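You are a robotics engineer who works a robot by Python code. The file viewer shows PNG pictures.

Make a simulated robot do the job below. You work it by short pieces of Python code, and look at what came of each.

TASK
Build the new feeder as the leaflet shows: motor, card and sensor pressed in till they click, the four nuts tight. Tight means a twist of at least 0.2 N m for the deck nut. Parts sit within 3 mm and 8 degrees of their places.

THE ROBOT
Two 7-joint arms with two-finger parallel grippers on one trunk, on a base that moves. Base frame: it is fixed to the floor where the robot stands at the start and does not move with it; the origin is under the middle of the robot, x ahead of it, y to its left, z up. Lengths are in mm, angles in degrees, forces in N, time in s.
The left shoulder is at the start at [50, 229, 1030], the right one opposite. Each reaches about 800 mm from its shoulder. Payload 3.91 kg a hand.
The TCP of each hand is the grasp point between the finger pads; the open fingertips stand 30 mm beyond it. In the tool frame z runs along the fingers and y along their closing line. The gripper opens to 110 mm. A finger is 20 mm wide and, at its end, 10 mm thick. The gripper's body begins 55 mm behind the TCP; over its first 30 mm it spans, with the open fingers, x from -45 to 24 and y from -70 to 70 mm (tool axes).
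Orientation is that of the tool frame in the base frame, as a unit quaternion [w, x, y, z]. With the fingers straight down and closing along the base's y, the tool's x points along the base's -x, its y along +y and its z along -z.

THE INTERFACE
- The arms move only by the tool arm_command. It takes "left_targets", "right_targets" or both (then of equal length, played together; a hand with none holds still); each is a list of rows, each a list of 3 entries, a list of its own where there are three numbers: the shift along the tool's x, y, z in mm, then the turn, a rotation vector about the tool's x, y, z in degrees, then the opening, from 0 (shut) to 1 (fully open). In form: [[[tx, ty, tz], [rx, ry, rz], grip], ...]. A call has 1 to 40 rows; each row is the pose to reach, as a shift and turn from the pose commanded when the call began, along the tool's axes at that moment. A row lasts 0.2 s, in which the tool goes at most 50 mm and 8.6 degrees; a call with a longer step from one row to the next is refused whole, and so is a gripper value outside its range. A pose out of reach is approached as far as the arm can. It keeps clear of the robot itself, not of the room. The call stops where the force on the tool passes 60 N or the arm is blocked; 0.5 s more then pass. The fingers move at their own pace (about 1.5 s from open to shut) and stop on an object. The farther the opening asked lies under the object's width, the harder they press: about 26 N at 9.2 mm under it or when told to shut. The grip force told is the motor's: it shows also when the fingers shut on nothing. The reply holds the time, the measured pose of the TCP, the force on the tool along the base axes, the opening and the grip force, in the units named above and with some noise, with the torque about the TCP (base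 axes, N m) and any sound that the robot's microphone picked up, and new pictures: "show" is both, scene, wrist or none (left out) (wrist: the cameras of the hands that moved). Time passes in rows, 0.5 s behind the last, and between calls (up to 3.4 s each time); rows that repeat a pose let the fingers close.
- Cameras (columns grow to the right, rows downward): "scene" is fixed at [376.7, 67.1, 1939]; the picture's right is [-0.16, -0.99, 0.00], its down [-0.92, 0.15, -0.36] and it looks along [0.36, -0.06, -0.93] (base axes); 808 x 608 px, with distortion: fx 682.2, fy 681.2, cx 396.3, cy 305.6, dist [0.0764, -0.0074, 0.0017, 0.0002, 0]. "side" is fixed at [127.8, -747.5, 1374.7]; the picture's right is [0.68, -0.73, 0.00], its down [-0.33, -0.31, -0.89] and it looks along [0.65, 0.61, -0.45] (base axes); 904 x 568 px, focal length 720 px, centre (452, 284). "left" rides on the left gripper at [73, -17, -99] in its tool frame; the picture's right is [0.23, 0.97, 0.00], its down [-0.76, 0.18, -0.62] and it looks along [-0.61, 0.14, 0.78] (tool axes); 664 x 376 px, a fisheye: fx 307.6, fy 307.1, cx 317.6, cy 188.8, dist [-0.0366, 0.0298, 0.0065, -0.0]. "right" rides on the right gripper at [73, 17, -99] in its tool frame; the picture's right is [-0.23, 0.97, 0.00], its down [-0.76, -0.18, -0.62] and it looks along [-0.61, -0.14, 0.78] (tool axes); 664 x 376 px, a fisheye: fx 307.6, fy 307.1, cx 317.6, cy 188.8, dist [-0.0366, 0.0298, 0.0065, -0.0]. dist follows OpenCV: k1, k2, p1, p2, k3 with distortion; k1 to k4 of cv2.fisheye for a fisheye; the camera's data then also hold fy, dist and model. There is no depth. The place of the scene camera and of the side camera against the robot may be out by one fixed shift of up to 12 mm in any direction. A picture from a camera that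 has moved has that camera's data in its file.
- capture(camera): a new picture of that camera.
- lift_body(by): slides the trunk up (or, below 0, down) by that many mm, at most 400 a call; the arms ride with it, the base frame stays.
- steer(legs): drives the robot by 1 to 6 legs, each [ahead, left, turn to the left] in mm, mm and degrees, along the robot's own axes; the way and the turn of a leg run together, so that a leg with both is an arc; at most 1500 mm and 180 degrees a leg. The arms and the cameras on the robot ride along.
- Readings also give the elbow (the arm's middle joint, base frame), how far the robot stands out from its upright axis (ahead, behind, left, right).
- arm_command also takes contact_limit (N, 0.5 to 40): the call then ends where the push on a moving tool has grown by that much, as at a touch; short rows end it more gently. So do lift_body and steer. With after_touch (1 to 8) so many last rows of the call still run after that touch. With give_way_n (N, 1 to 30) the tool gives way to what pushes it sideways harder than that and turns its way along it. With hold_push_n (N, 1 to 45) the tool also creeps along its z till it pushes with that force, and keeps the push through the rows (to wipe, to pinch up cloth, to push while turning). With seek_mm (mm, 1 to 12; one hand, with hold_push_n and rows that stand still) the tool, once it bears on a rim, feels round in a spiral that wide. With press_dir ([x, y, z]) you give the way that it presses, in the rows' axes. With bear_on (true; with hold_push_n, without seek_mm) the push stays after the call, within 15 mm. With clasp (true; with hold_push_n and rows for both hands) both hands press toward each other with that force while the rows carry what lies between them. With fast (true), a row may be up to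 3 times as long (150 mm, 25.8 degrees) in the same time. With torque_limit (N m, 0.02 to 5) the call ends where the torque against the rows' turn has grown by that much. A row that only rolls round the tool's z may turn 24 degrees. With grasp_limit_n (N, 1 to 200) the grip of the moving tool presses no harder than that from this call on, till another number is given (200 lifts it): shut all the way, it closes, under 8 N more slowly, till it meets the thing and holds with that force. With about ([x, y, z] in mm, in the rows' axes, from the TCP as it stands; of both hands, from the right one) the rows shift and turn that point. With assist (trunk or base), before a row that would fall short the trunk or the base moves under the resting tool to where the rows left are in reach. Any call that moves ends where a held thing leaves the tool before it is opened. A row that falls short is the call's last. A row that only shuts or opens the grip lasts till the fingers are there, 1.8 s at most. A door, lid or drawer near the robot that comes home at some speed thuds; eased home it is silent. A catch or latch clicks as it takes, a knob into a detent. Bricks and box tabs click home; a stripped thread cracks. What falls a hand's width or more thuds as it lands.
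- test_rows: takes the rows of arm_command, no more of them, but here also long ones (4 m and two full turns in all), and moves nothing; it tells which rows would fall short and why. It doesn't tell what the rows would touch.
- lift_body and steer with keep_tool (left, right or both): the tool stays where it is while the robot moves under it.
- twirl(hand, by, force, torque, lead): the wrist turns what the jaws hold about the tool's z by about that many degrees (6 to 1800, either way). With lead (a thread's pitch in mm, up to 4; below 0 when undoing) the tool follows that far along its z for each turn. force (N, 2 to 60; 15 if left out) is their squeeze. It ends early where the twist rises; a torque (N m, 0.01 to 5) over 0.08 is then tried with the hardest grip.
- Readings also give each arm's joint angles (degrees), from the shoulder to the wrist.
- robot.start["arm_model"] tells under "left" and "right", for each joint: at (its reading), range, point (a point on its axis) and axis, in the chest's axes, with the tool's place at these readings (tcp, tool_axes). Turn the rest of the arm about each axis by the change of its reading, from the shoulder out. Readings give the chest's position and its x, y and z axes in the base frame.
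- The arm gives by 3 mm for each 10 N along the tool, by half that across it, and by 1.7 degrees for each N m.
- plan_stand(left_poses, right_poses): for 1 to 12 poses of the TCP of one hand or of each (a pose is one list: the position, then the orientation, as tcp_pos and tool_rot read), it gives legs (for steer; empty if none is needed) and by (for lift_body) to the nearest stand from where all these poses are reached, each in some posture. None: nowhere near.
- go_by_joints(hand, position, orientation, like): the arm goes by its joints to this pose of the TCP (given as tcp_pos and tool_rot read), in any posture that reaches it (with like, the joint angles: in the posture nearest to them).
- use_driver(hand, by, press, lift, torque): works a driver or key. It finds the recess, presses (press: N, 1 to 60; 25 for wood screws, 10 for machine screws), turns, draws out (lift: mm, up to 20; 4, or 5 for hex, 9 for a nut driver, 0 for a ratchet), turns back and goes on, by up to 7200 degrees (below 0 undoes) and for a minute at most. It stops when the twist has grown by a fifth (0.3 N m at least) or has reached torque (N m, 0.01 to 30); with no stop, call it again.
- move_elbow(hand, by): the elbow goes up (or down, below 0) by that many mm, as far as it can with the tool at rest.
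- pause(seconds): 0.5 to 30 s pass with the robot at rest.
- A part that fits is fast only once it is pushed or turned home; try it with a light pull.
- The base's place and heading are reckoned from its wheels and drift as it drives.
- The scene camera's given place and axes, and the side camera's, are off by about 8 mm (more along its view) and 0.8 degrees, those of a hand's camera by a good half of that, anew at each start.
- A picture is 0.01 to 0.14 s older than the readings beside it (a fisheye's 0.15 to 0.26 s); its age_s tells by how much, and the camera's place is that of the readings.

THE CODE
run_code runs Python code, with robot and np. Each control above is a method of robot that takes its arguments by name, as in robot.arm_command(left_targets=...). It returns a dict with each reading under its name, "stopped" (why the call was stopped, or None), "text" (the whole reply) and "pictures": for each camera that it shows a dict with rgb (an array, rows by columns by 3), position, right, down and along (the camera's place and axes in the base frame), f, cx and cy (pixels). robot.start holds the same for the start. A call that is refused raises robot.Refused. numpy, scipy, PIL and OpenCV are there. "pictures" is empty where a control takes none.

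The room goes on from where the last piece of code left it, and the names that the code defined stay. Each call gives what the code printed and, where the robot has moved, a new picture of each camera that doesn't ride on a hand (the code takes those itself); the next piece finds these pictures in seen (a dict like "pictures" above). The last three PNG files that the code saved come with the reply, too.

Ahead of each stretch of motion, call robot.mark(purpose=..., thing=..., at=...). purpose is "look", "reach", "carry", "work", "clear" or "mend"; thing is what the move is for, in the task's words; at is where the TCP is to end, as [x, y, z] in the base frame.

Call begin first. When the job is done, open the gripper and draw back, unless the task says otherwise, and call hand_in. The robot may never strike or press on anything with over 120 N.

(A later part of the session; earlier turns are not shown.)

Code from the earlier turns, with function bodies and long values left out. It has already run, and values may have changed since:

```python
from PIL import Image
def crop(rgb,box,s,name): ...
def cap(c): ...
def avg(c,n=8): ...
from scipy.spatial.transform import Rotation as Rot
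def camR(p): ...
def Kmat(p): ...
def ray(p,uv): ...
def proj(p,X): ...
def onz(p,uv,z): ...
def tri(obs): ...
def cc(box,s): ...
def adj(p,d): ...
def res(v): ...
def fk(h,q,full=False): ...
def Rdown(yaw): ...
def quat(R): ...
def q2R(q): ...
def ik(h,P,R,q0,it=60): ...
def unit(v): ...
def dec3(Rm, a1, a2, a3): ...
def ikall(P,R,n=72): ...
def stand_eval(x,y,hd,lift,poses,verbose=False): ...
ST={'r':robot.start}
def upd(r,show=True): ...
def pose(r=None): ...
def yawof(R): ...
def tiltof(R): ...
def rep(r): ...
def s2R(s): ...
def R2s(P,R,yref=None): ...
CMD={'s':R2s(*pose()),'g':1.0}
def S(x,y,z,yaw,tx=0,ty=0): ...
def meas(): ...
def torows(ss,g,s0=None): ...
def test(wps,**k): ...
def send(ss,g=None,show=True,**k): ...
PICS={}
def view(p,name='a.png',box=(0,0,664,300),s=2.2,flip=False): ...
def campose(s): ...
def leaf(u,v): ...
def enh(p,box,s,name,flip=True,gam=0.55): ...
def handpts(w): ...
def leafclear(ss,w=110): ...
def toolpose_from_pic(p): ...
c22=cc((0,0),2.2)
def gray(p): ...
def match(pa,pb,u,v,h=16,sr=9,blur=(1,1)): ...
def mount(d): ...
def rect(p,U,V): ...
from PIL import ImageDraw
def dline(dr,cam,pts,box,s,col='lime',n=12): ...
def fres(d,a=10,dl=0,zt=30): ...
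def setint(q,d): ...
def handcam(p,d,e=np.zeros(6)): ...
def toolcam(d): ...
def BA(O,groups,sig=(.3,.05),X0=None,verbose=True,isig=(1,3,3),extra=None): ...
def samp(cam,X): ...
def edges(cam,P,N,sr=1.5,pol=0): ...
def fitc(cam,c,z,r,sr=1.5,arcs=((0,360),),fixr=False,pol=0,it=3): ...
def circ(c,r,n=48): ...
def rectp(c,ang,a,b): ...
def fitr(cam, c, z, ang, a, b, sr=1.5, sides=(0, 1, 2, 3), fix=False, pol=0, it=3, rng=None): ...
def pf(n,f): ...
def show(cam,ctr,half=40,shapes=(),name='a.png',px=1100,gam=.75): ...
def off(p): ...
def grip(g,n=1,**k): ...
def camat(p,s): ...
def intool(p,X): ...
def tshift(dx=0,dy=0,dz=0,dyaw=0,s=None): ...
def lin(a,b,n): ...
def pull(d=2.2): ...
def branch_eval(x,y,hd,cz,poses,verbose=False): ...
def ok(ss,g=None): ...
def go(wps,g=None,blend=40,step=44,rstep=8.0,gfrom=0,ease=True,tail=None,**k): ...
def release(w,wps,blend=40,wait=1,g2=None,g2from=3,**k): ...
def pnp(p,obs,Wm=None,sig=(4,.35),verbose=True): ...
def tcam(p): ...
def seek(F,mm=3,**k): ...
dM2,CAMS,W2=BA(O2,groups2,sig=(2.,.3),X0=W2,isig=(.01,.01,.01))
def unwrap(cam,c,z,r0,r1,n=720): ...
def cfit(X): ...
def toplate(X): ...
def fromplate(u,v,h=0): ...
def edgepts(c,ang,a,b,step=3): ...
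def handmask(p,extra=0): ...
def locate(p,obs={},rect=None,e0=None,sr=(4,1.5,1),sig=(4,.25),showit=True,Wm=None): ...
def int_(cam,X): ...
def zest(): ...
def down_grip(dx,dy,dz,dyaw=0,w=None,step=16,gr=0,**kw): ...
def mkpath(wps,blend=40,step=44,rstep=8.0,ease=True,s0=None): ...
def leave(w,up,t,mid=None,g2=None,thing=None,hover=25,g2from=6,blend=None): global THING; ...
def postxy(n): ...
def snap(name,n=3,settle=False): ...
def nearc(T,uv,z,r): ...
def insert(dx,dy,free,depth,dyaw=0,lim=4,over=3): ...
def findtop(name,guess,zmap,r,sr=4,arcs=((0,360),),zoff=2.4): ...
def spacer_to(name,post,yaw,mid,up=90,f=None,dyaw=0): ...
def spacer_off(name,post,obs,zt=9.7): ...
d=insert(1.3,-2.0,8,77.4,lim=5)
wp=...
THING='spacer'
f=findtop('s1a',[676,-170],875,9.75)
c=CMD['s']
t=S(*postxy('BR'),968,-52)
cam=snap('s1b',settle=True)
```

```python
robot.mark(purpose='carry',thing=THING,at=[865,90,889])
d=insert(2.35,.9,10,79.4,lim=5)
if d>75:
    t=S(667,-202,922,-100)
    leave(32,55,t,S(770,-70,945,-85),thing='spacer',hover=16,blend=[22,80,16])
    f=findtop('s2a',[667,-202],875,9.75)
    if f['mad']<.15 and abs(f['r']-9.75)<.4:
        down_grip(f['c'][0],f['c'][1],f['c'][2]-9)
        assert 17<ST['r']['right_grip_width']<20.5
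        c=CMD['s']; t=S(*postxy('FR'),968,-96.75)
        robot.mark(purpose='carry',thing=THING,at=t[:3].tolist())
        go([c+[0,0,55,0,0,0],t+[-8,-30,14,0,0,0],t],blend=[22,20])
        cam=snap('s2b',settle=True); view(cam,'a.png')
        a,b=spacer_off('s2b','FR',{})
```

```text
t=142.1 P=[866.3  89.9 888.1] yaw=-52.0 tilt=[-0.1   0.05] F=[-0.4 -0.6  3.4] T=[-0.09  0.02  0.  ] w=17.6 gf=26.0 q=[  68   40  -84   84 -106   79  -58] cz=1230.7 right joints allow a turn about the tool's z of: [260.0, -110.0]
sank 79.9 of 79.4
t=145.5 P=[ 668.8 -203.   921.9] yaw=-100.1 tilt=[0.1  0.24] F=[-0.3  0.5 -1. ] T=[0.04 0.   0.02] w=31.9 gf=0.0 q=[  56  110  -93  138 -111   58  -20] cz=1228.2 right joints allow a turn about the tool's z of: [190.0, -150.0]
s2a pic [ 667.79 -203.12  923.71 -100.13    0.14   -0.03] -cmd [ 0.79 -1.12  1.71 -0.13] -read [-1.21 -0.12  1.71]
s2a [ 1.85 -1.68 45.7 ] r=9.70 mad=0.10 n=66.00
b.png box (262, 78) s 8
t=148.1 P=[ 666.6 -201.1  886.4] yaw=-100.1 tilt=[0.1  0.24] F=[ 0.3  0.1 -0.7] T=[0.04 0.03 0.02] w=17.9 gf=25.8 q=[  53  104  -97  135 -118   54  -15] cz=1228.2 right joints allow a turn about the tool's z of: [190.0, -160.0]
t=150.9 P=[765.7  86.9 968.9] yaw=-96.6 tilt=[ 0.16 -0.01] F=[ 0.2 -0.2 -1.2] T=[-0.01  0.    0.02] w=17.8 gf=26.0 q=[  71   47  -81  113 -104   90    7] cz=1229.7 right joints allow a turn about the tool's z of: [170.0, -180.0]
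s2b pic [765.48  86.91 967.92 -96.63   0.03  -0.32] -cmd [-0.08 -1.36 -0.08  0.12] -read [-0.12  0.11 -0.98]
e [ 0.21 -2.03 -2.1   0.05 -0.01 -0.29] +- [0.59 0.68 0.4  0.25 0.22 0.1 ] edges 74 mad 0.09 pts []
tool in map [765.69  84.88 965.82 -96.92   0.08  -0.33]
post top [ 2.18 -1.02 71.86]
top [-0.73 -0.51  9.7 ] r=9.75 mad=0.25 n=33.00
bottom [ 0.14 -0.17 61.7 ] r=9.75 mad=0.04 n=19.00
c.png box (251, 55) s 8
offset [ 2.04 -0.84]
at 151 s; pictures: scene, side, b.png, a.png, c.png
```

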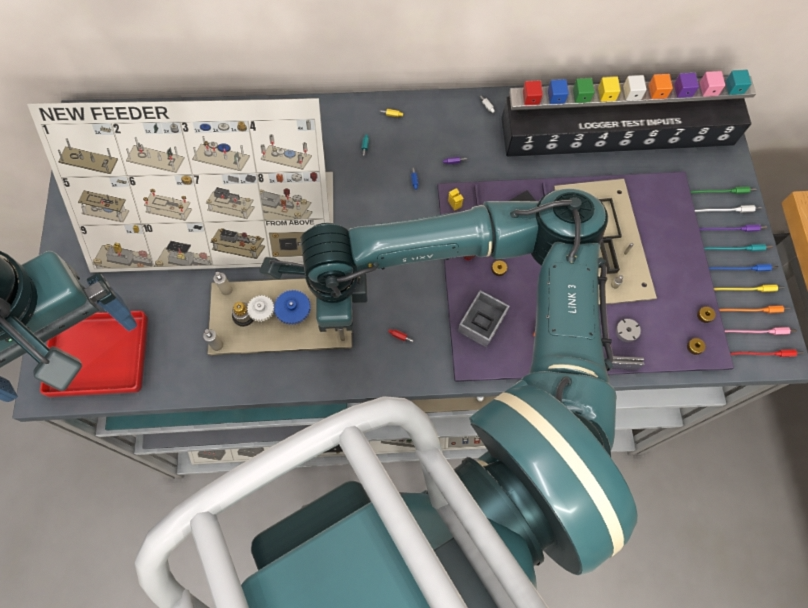

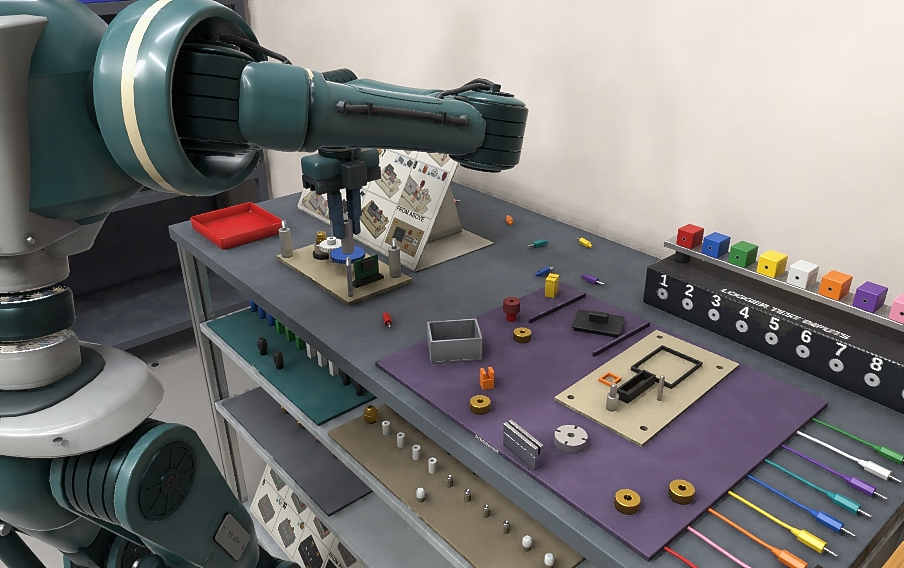

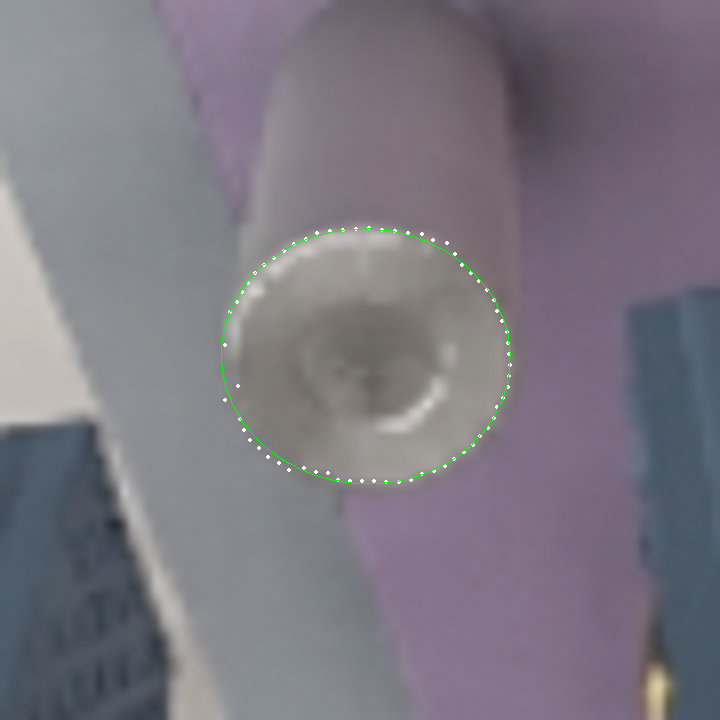

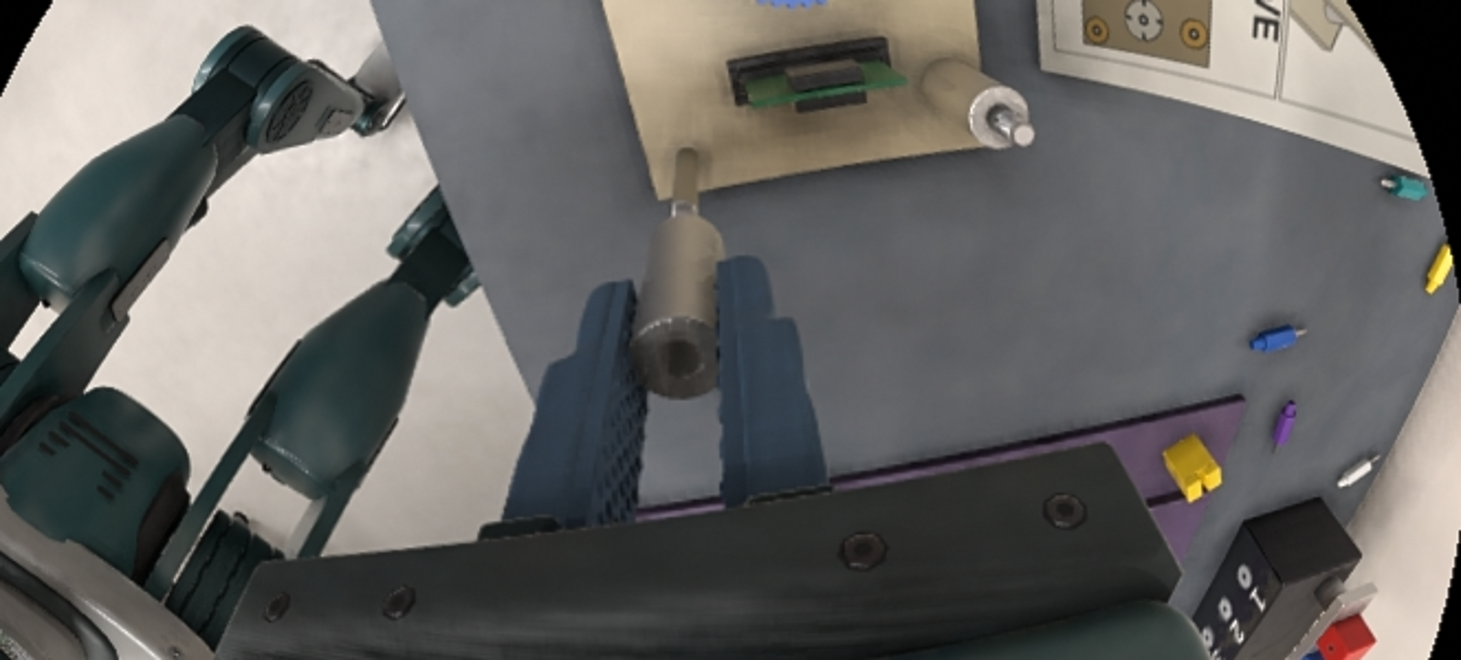

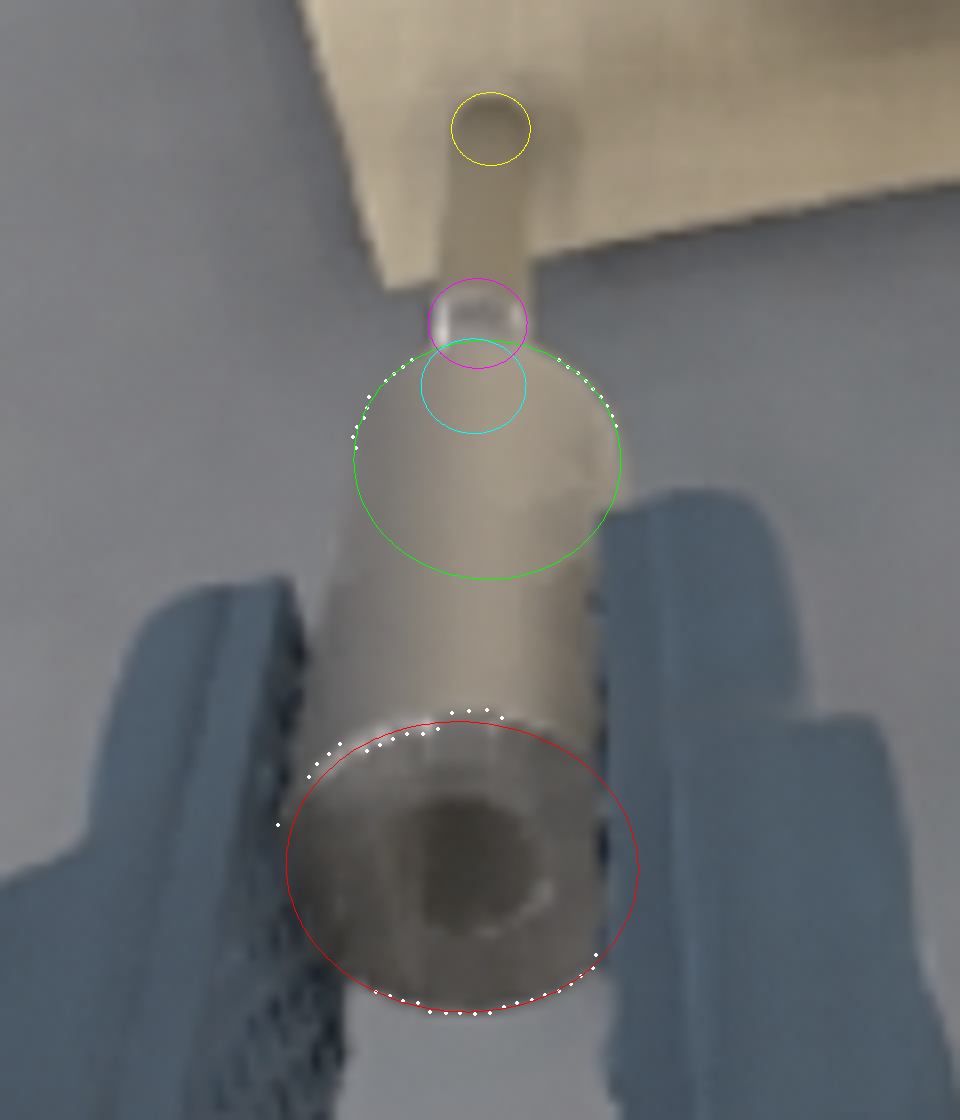

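```python
robot.mark(purpose='carry',thing=THING,at=[765,90,889])
d=insert(1.85,-.6,10,79.5,lim=5)
DC=np.mean([W2[f'deckh{i}'] for i in (1,2,3,4)],0); DANG=np.degrees(np.arctan2(*(W2['deckh1']+W2['deckh2']-W2['deckh3']-W2['deckh4'])[1::-1])); print(DC,DANG)
def todeck(X): return Rot.from_euler('z',-DANG,degrees=True).apply(np.array(X)-DC)
def fromdeck(u,v,h=0): return DC+Rot.from_euler('z',DANG,degrees=True).apply([u,v,h])
for kk in ('deckh1','deckh2','deckh3','deckh4','deckc1','deckc2','deckc4','pin','pin2'): print(kk,todeck(W2[kk]))
def ortho(cam,ctr,ang,a,b,res=.2,name='a.png',grid=10):
    u=np.arange(-a/2,a/2,res); v=np.arange(b/2,-b/2,-res); U,V=np.meshgrid(u,v)
    X=np.array(ctr)+Rot.from_euler('z',ang,degrees=True).apply(np.c_[U.ravel(),V.ravel(),0*U.ravel()])
    im=Image.fromarray(np.clip(samp(cam,X).reshape(*U.shape,3),0,255).astype(np.uint8)); dr=ImageDraw.Draw(im)
    for g in np.arange(-200,201,grid):
        for h in np.arange(-200,201,grid): x,y=(g+a/2)/res,(b/2-h)/res; dr.ellipse([x-1,y-1,x+1,y+1],fill='red' if g==0 or h==0 else 'lime')
    if name: im.save(name)
    return im
ortho(CAMS['m1'],DC,DANG,260,150,res=1/6,name='a.png');
k=show(CAMS['m1'],fromdeck(-20,0,5),(100,65),[],name='b.png',px=1500)
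```

```text
t=153.8 P=[766.9  88.2 944.8] yaw=-96.6 tilt=[ 0.32 -0.02] F=[ 0.9 -0.6  1. ] T=[-0.01  0.01  0.01] w=17.8 gf=26.2 q=[  69   46  -82  111 -106   88    7] cz=1229.6 right joints allow a turn about the tool's z of: [170.0, -180.0] stopped in row 9 (right hand): the force on the tool changed by as much as was asked; the commanded pose now lies on the row's line, as far along as the tool got
STOPPED stopped in row 9 (right hand): the force on the tool changed by as much as was asked; the commanded pose now lies on the row's line, as far along as the tool got
sank 23.2 of 79.5
[ 872.46 -397.92  827.5 ] -3.3538800293489173
deckh1 [105.64  50.24  -0.01]
deckh2 [ 93.67 -50.24   0.05]
deckh3 [-93.49 -50.21  -0.02]
deckh4 [-105.82   50.21   -0.02]
deckc1 [120.72  64.81  -0.17]
deckc2 [120.1  -65.63  -0.1 ]
deckc4 [-120.98   64.69   -0.11]
pin [-29.78 -32.13  35.76]
pin2 [-88.86   0.13  35.84]
b.png box (432, 64) s 7
at 154 s; pictures: scene, side, a.png, b.png
```

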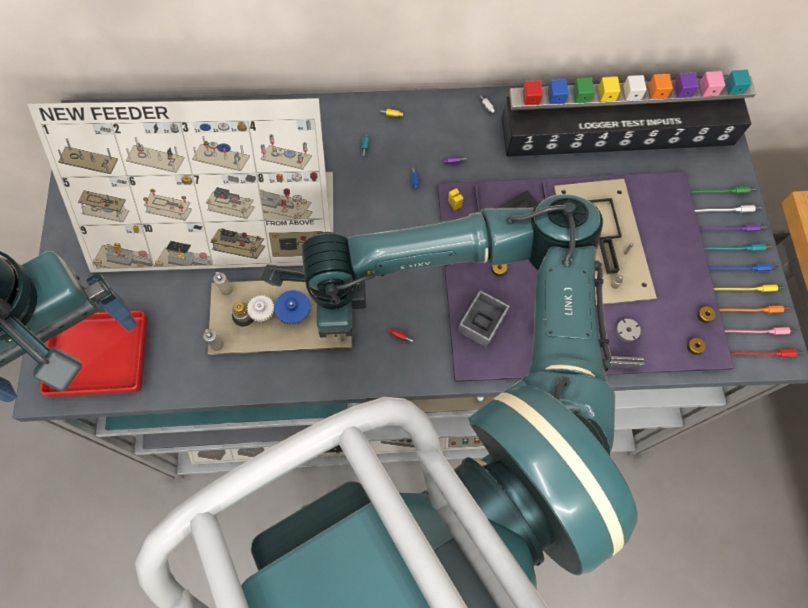

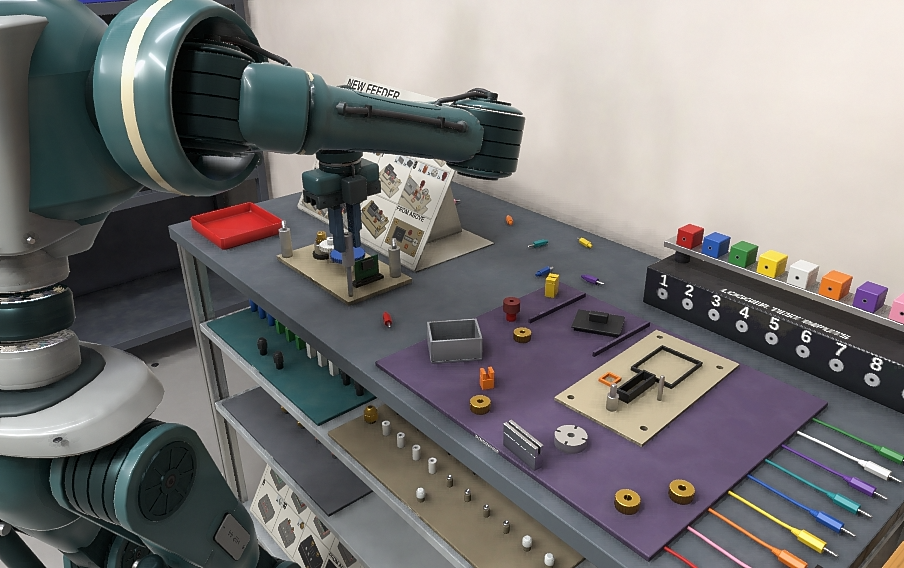

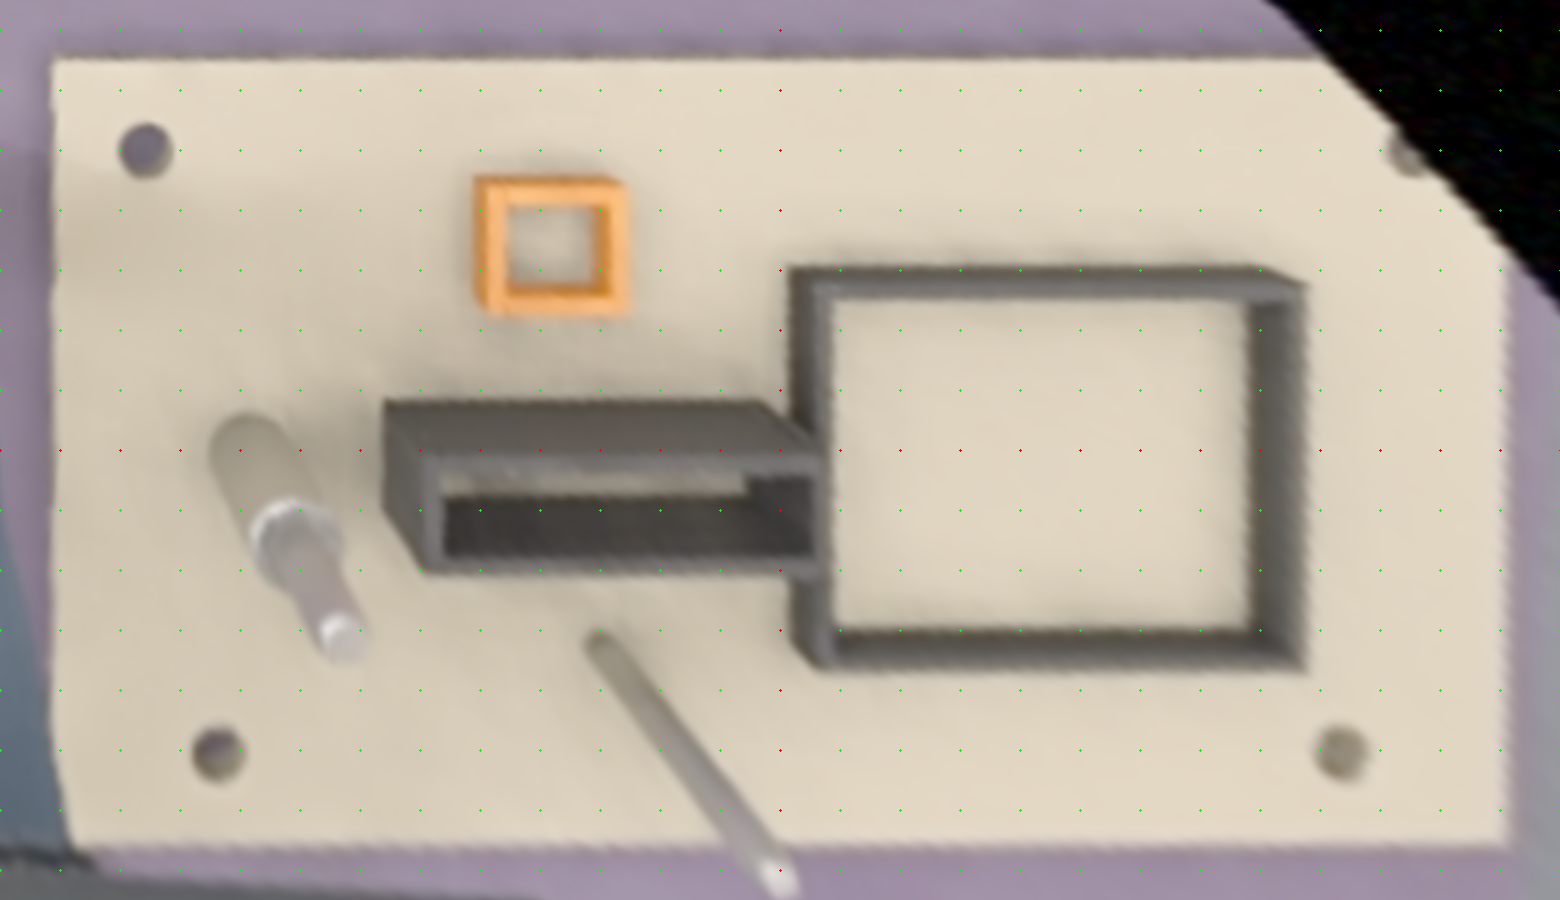

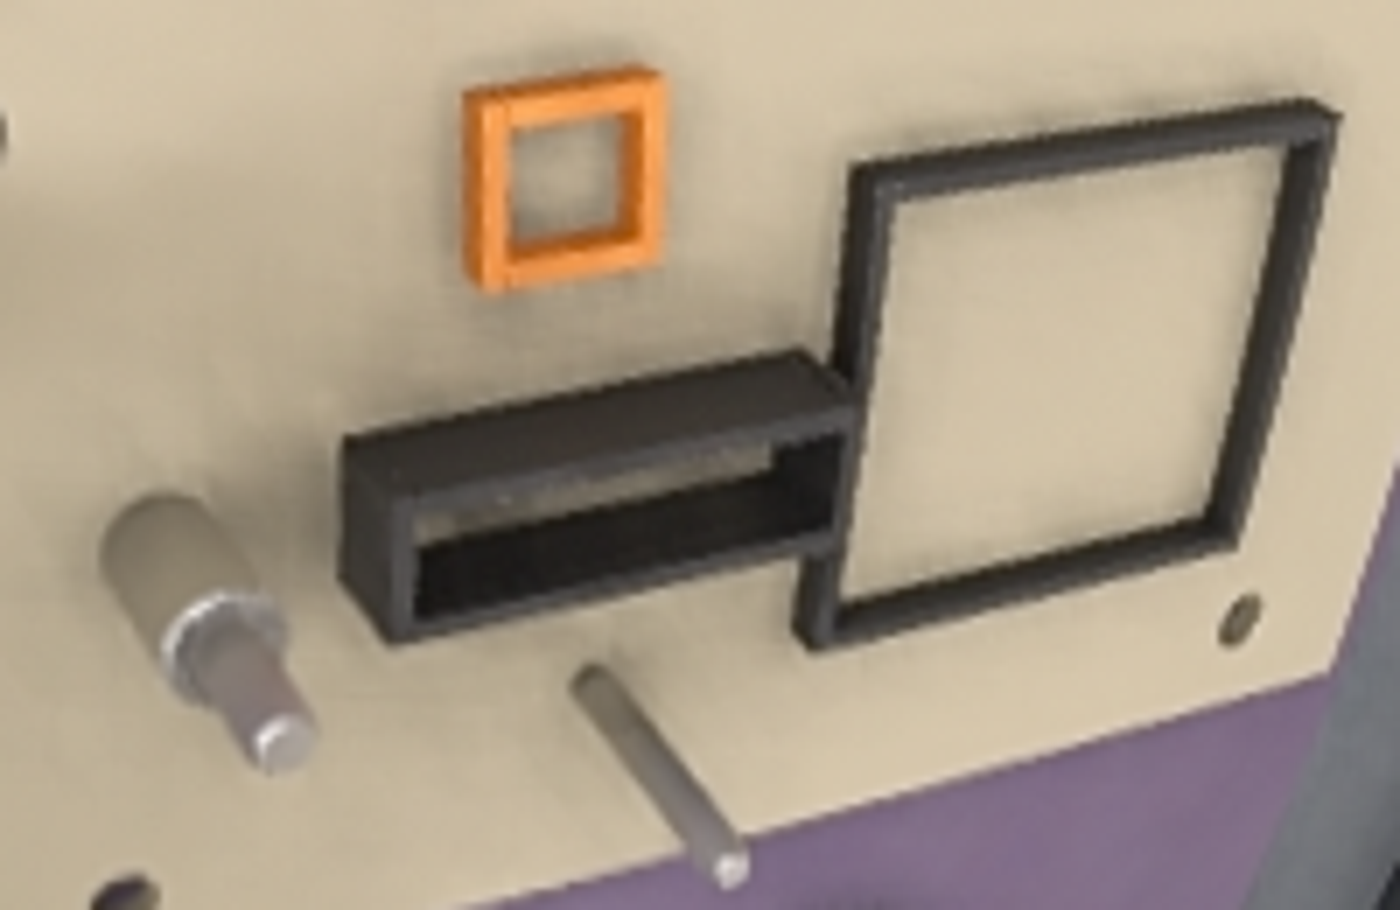

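```python
cam=snap('s2c',settle=True); a,b=spacer_off('s2c','FR',{}); print(ST['r']['right_contact_force'])
```

```text
s2c pic [764.95  88.27 945.33 -96.78   0.03  -0.3 ] -cmd [-1.95  0.07  0.53 -0.03] -read [-1.95  0.17  0.53]
e [ 1.04 -1.14 -2.67 -0.02 -0.03 -0.11] +- [0.49 0.56 0.36 0.24 0.22 0.1 ] edges 75 mad 0.09 pts []
tool in map [765.99  87.13 942.66 -96.89   0.01  -0.33]
post top [ 0.02 -0.93 48.7 ]
top [-0.73 -0.45  9.7 ] r=9.75 mad=0.18 n=30.00
bottom [ 0.21 -0.19 61.7 ] r=9.75 mad=0.07 n=14.00
c.png box (251, 55) s 8
offset [-0.19 -0.75]
[-0.4, 0.8, -0.6]
at 154 s; pictures: scene, side, c.png
```

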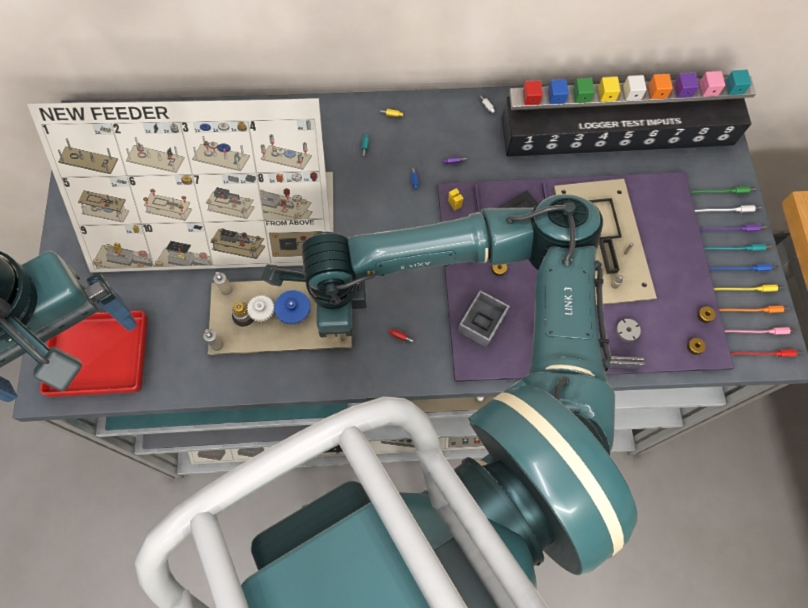

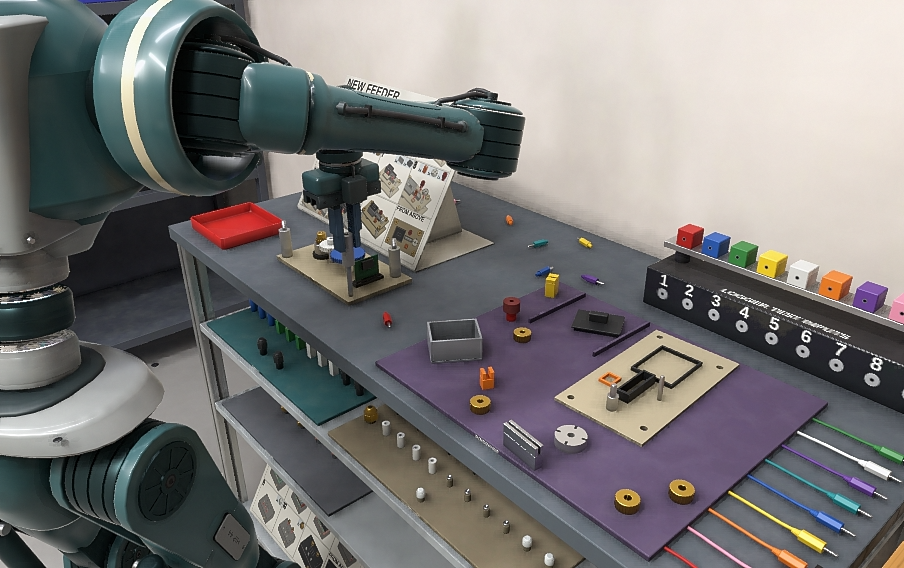

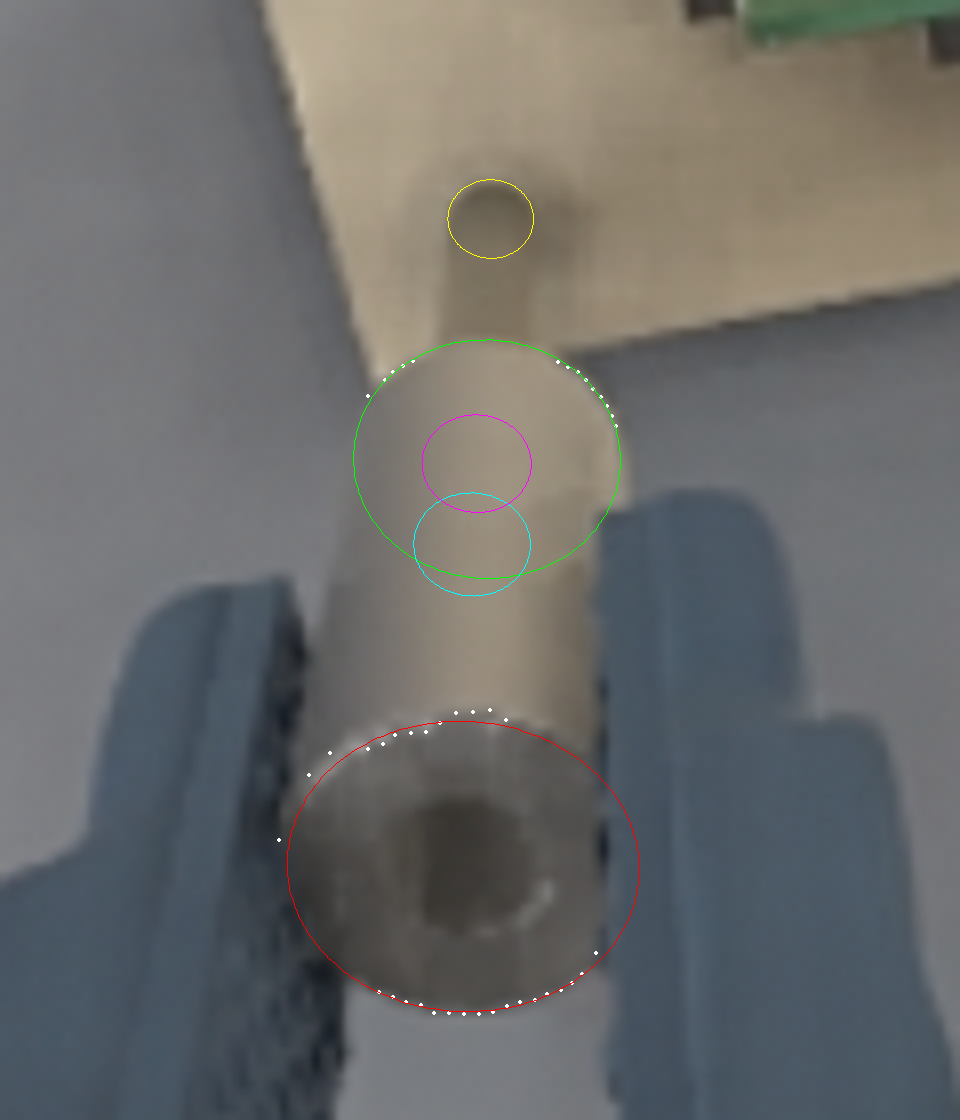

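```python
robot.mark(purpose='carry',thing=THING,at=[766,88,889])
d=insert(-.4,-.7,0,56.4,lim=5)
if d>53:
    t=S(*fromdeck(-13,0)[:2],905,DANG-180)
    leave(30,55,t,S(830,-150,950,-135),thing='deck',hover=25,g2=27)
    cam=snap('d0',settle=True); view(cam,'a.png')
```

```text
t=155.7 P=[766.7  88.  944.5] yaw=-96.6 tilt=[ 0.16 -0.01] F=[-0.1  0.3 -0.2] T=[ 0.01  0.   -0.01] w=17.8 gf=26.2 q=[  69   46  -82  111 -106   88    7] cz=1229.7 right joints allow a turn about the tool's z of: [170.0, -180.0] stopped in row 5 (right hand): the force on the tool changed by as much as was asked; the commanded pose now lies on the row's line, as far along as the tool got
STOPPED stopped in row 5 (right hand): the force on the tool changed by as much as was asked; the commanded pose now lies on the row's line, as far along as the tool got
sank 0.3 of 56.4
at 156 s; pictures: scene, side
```

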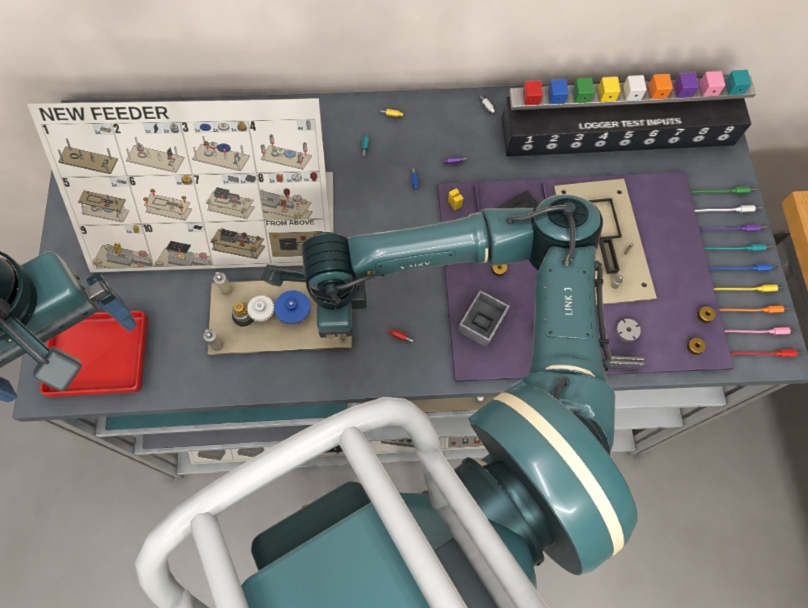

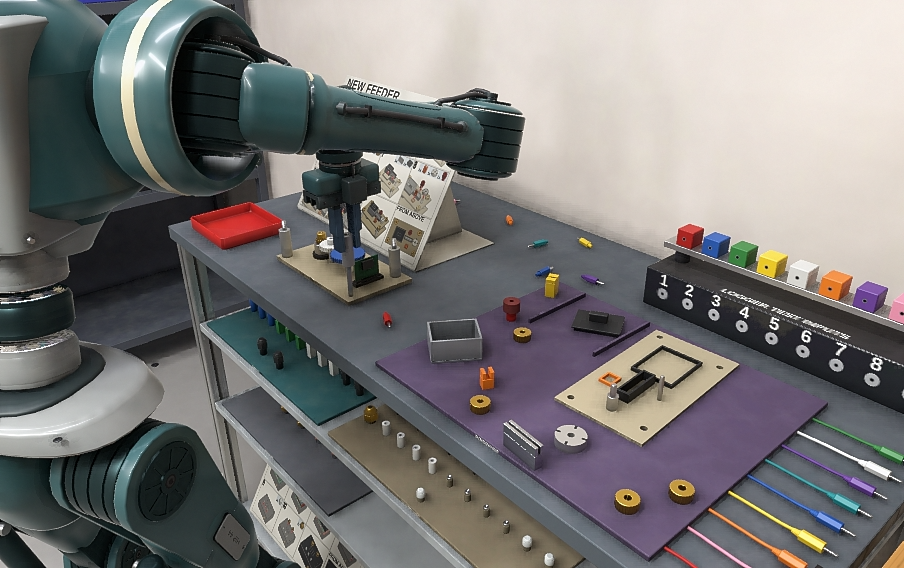

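```python
robot.mark(purpose='work',thing=THING,at=[766,88,889])
r=seek(9,2)
cam=snap('s2d'); view(cam,'a.png')
```

```text
t=171.4 P=[765.7  88.3 888.3] yaw=-95.9 tilt=[-0.13  0.66] F=[-1.8  2.3  0. ] T=[-0.02  0.01  0.  ] w=17.8 gf=25.9 q=[  63   46  -84  107 -112   82    4] cz=1229.6 right joints allow a turn about the tool's z of: [190.0, -180.0] the right tool went since the first touch: [0.0, -1.1, 0.0] stopped in row 3 (right hand): it sank and bears again, or is held from two sides; the commanded pose is now the measured one
STOPPED stopped in row 3 (right hand): it sank and bears again, or is held from two sides; the commanded pose is now the measured one
s2d pic [765.44  86.7  887.43 -95.92   0.61  -0.02] -cmd [-0.26 -1.6  -0.87  0.83] -read [-0.26 -1.6  -0.87]
at 171 s; pictures: scene, side, a.png
```

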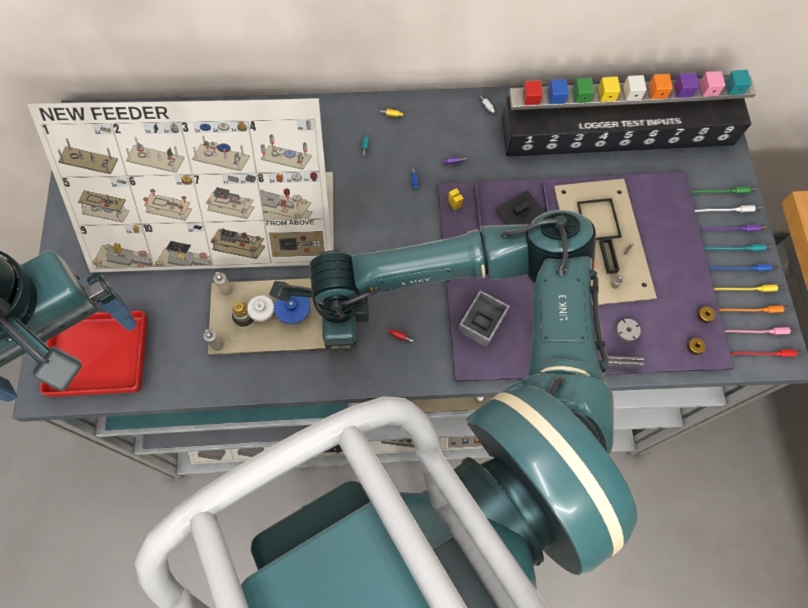

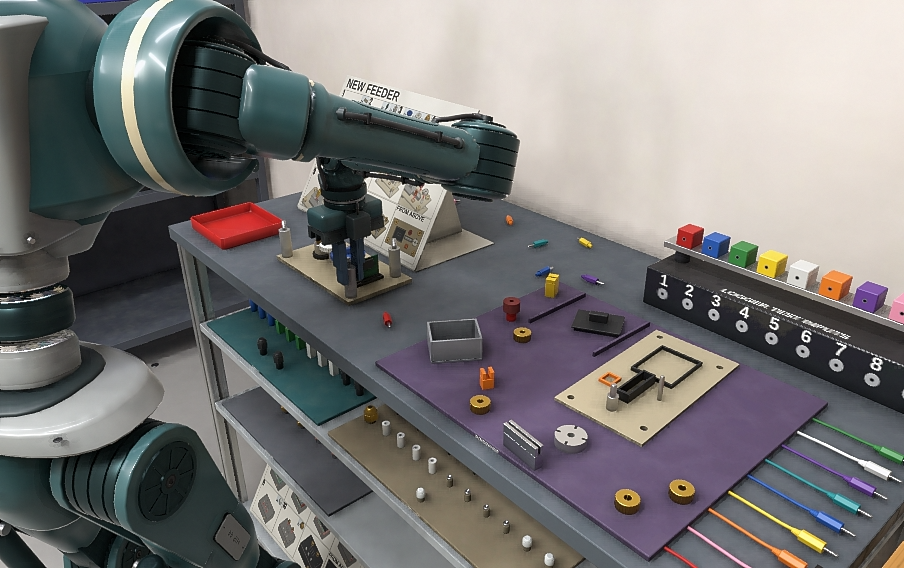

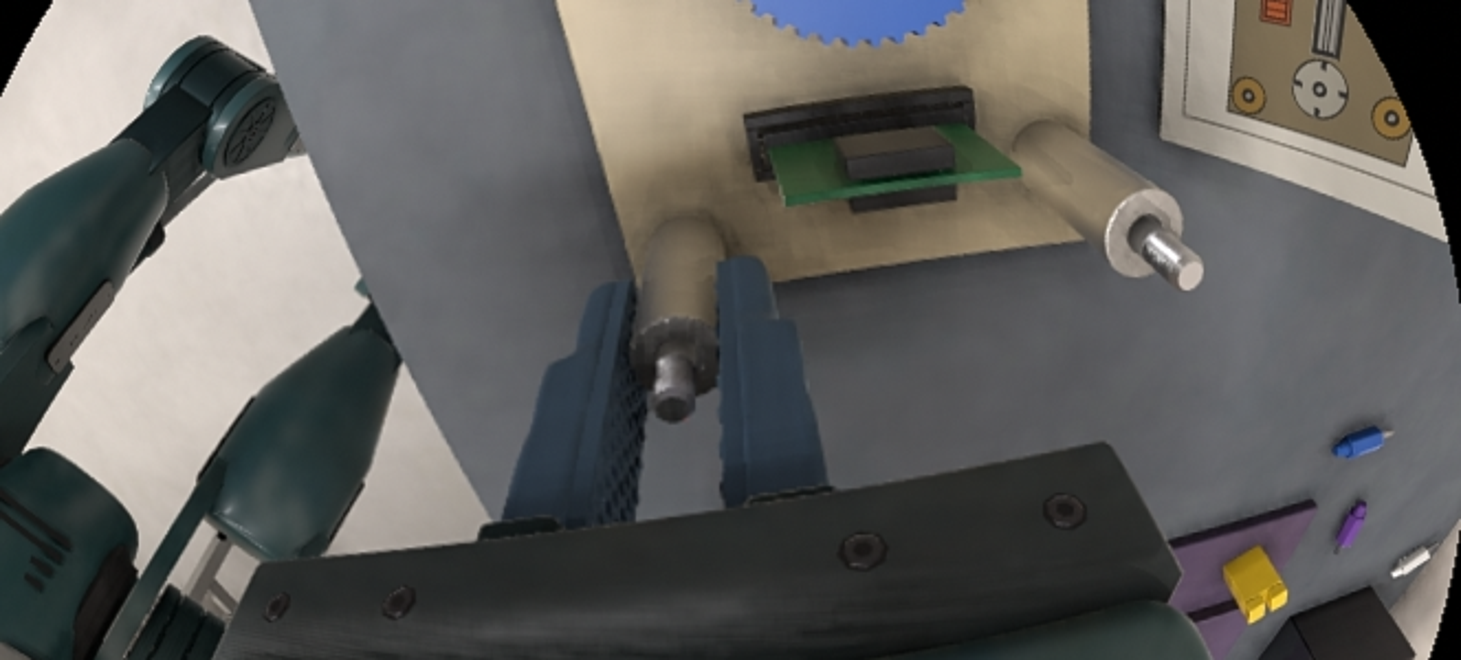

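```python
def seek(F,mm=3,**k):
    y=CMD['s'][3]; r=send([CMD['s']]*3,hold_push_n=F,seek_mm=mm,**k)
    q=R2s(*toolpose_from_pic(cap('right')),y); CMD['s'][3:]=(meas()[3:]+q[3:])/2; return r
CMD['s'][3:]=(meas()[3:]+PICS['s2d']['tp'][3:])/2; print(CMD['s'])
t=S(*fromdeck(-13,0)[:2],905,DANG-180)
leave(30,55,t,S(830,-150,950,-135),thing='deck',hover=25,g2=27)
cam=snap('d0',settle=True); view(cam,'a.png')
```

```text
[765.7   88.3  888.3  -95.92   0.63   0.06]
t=175.8 P=[ 859.1 -398.8  904.5] yaw=177.0 tilt=[-0.35 -0.33] F=[-0.6 -0.1  0.6] T=[-0.01 -0.01  0.  ] w=26.7 gf=0.0 q=[ 50  94 -81  75 -78  62   6] cz=1229.7 right joints allow a turn about the tool's z of: [160.0, -170.0]
d0 pic [ 859.92 -398.84  904.81 -182.99   -0.38    0.27] -cmd [ 0.45 -1.67 -0.19  0.37] -read [ 0.72 -0.14  0.31]
at 176 s; pictures: scene, side, a.png
```

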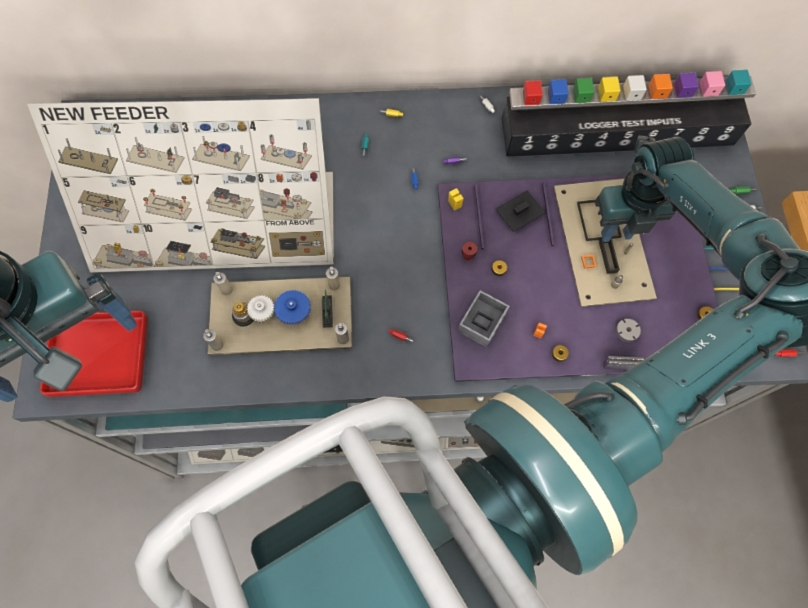

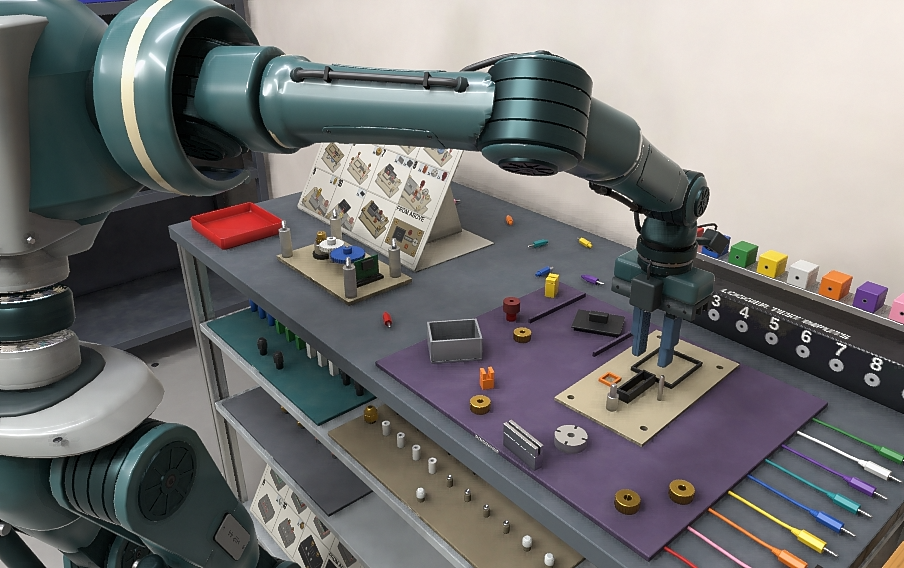

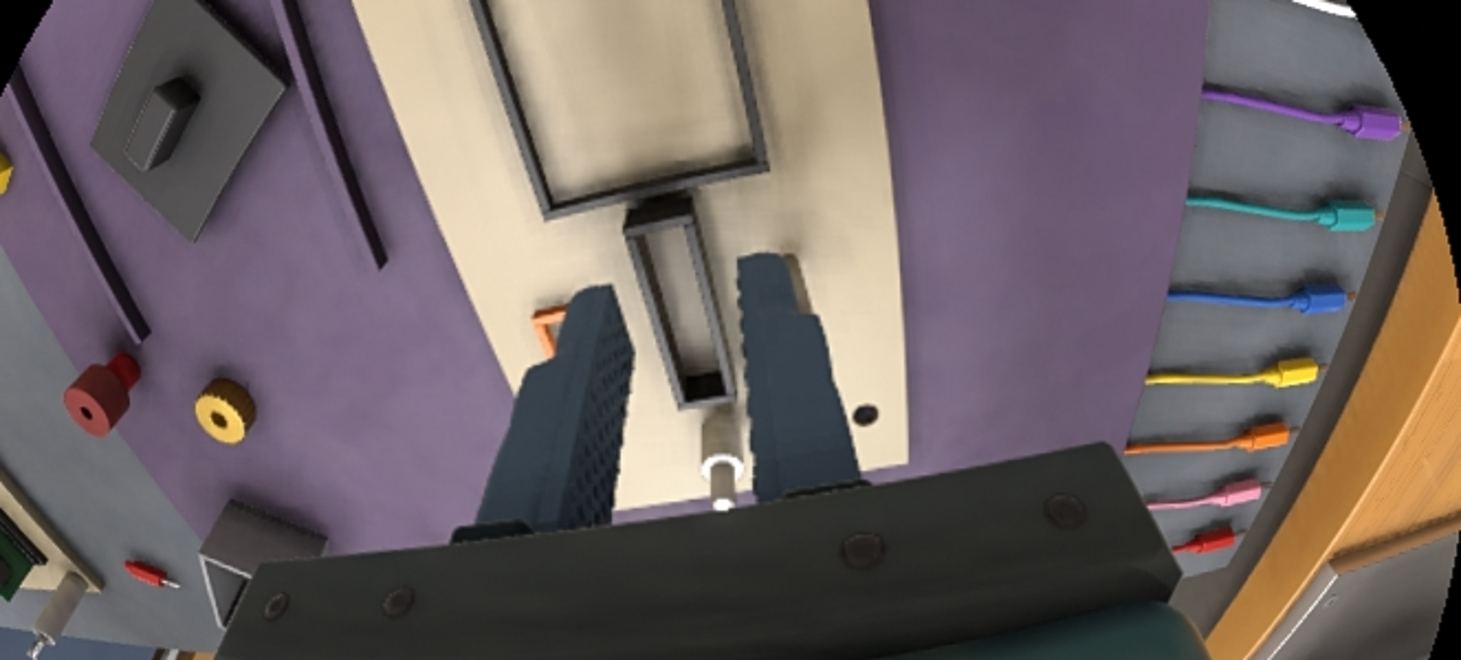

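```python
DW={'h3':fromdeck(-93,-50),'axle':fromdeck(-88.3,0,35.6)}
p=PICS['d0']; cd=locate(p,{'h3':c22(866,415)},rect=(DC,DANG,240,130),Wm=DW)
print('axle',[todeck(onz(cd,c22(722,504),DC[2]+h)) for h in (34,36)])
for h in (14,15,16,17):
    f=fitr(cd,fromdeck(-34.5,0),DC[2]+h,DANG,62,18,sr=1.2,sides=(1,2,3),rng={1:(-.8,.8),3:(-.8,.8)}); print(h,todeck(f['c']),round(f['ang']-DANG,2),round(f['a'],1),round(f['b'],1),round(f['mad'],2), 'near top',todeck(onz(cd,c22(659,221),DC[2]+h)))
print('near bottom',todeck(onz(cd,c22(660,201),DC[2])))
print('grip point in tool',int_(cd,fromdeck(-13,0,0)),'deck dir',int_(cd,fromdeck(87,0,0))-int_(cd,fromdeck(-13,0,0)))
k=show(cd,fromdeck(-25,0,10),(70,70),[f],name='b.png',px=1260)
```

```text
e [ 1.41 -3.11  0.21 -0.02 -0.01 -0.33] +- [2.   0.52 2.23 0.25 0.25 0.08] edges 54 mad 0.08 pts [-0.1 -0. ]
tool in map [ 861.33 -401.95  905.02 -183.32   -0.39    0.26]
axle [array([-89.93,   1.85,  34.  ]), array([-87.83,   1.48,  36.  ])]
14 [-34.91  -0.14  14.  ] 0.1 62.0 15.9 0.09 near top [-2.47  0.34 14.  ]
15 [-34.13  -0.29  15.  ] 0.1 62.0 15.7 0.09 near top [-2.08  0.19 15.  ]
16 [-33.26   0.99  16.  ] -0.16 62.0 18.5 0.08 near top [-1.69  0.04 16.  ]
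17 [-32.49   0.83  17.  ] -0.17 62.0 18.4 0.08 near top [-1.3  -0.12 17.  ]
near bottom [-1.99  0.69  0.  ]
grip point in tool [-1.81 -5.22 77.49] deck dir [100.     0.06  -0.41]
b.png box (239, 60) s 9
at 176 s; pictures: b.png
```

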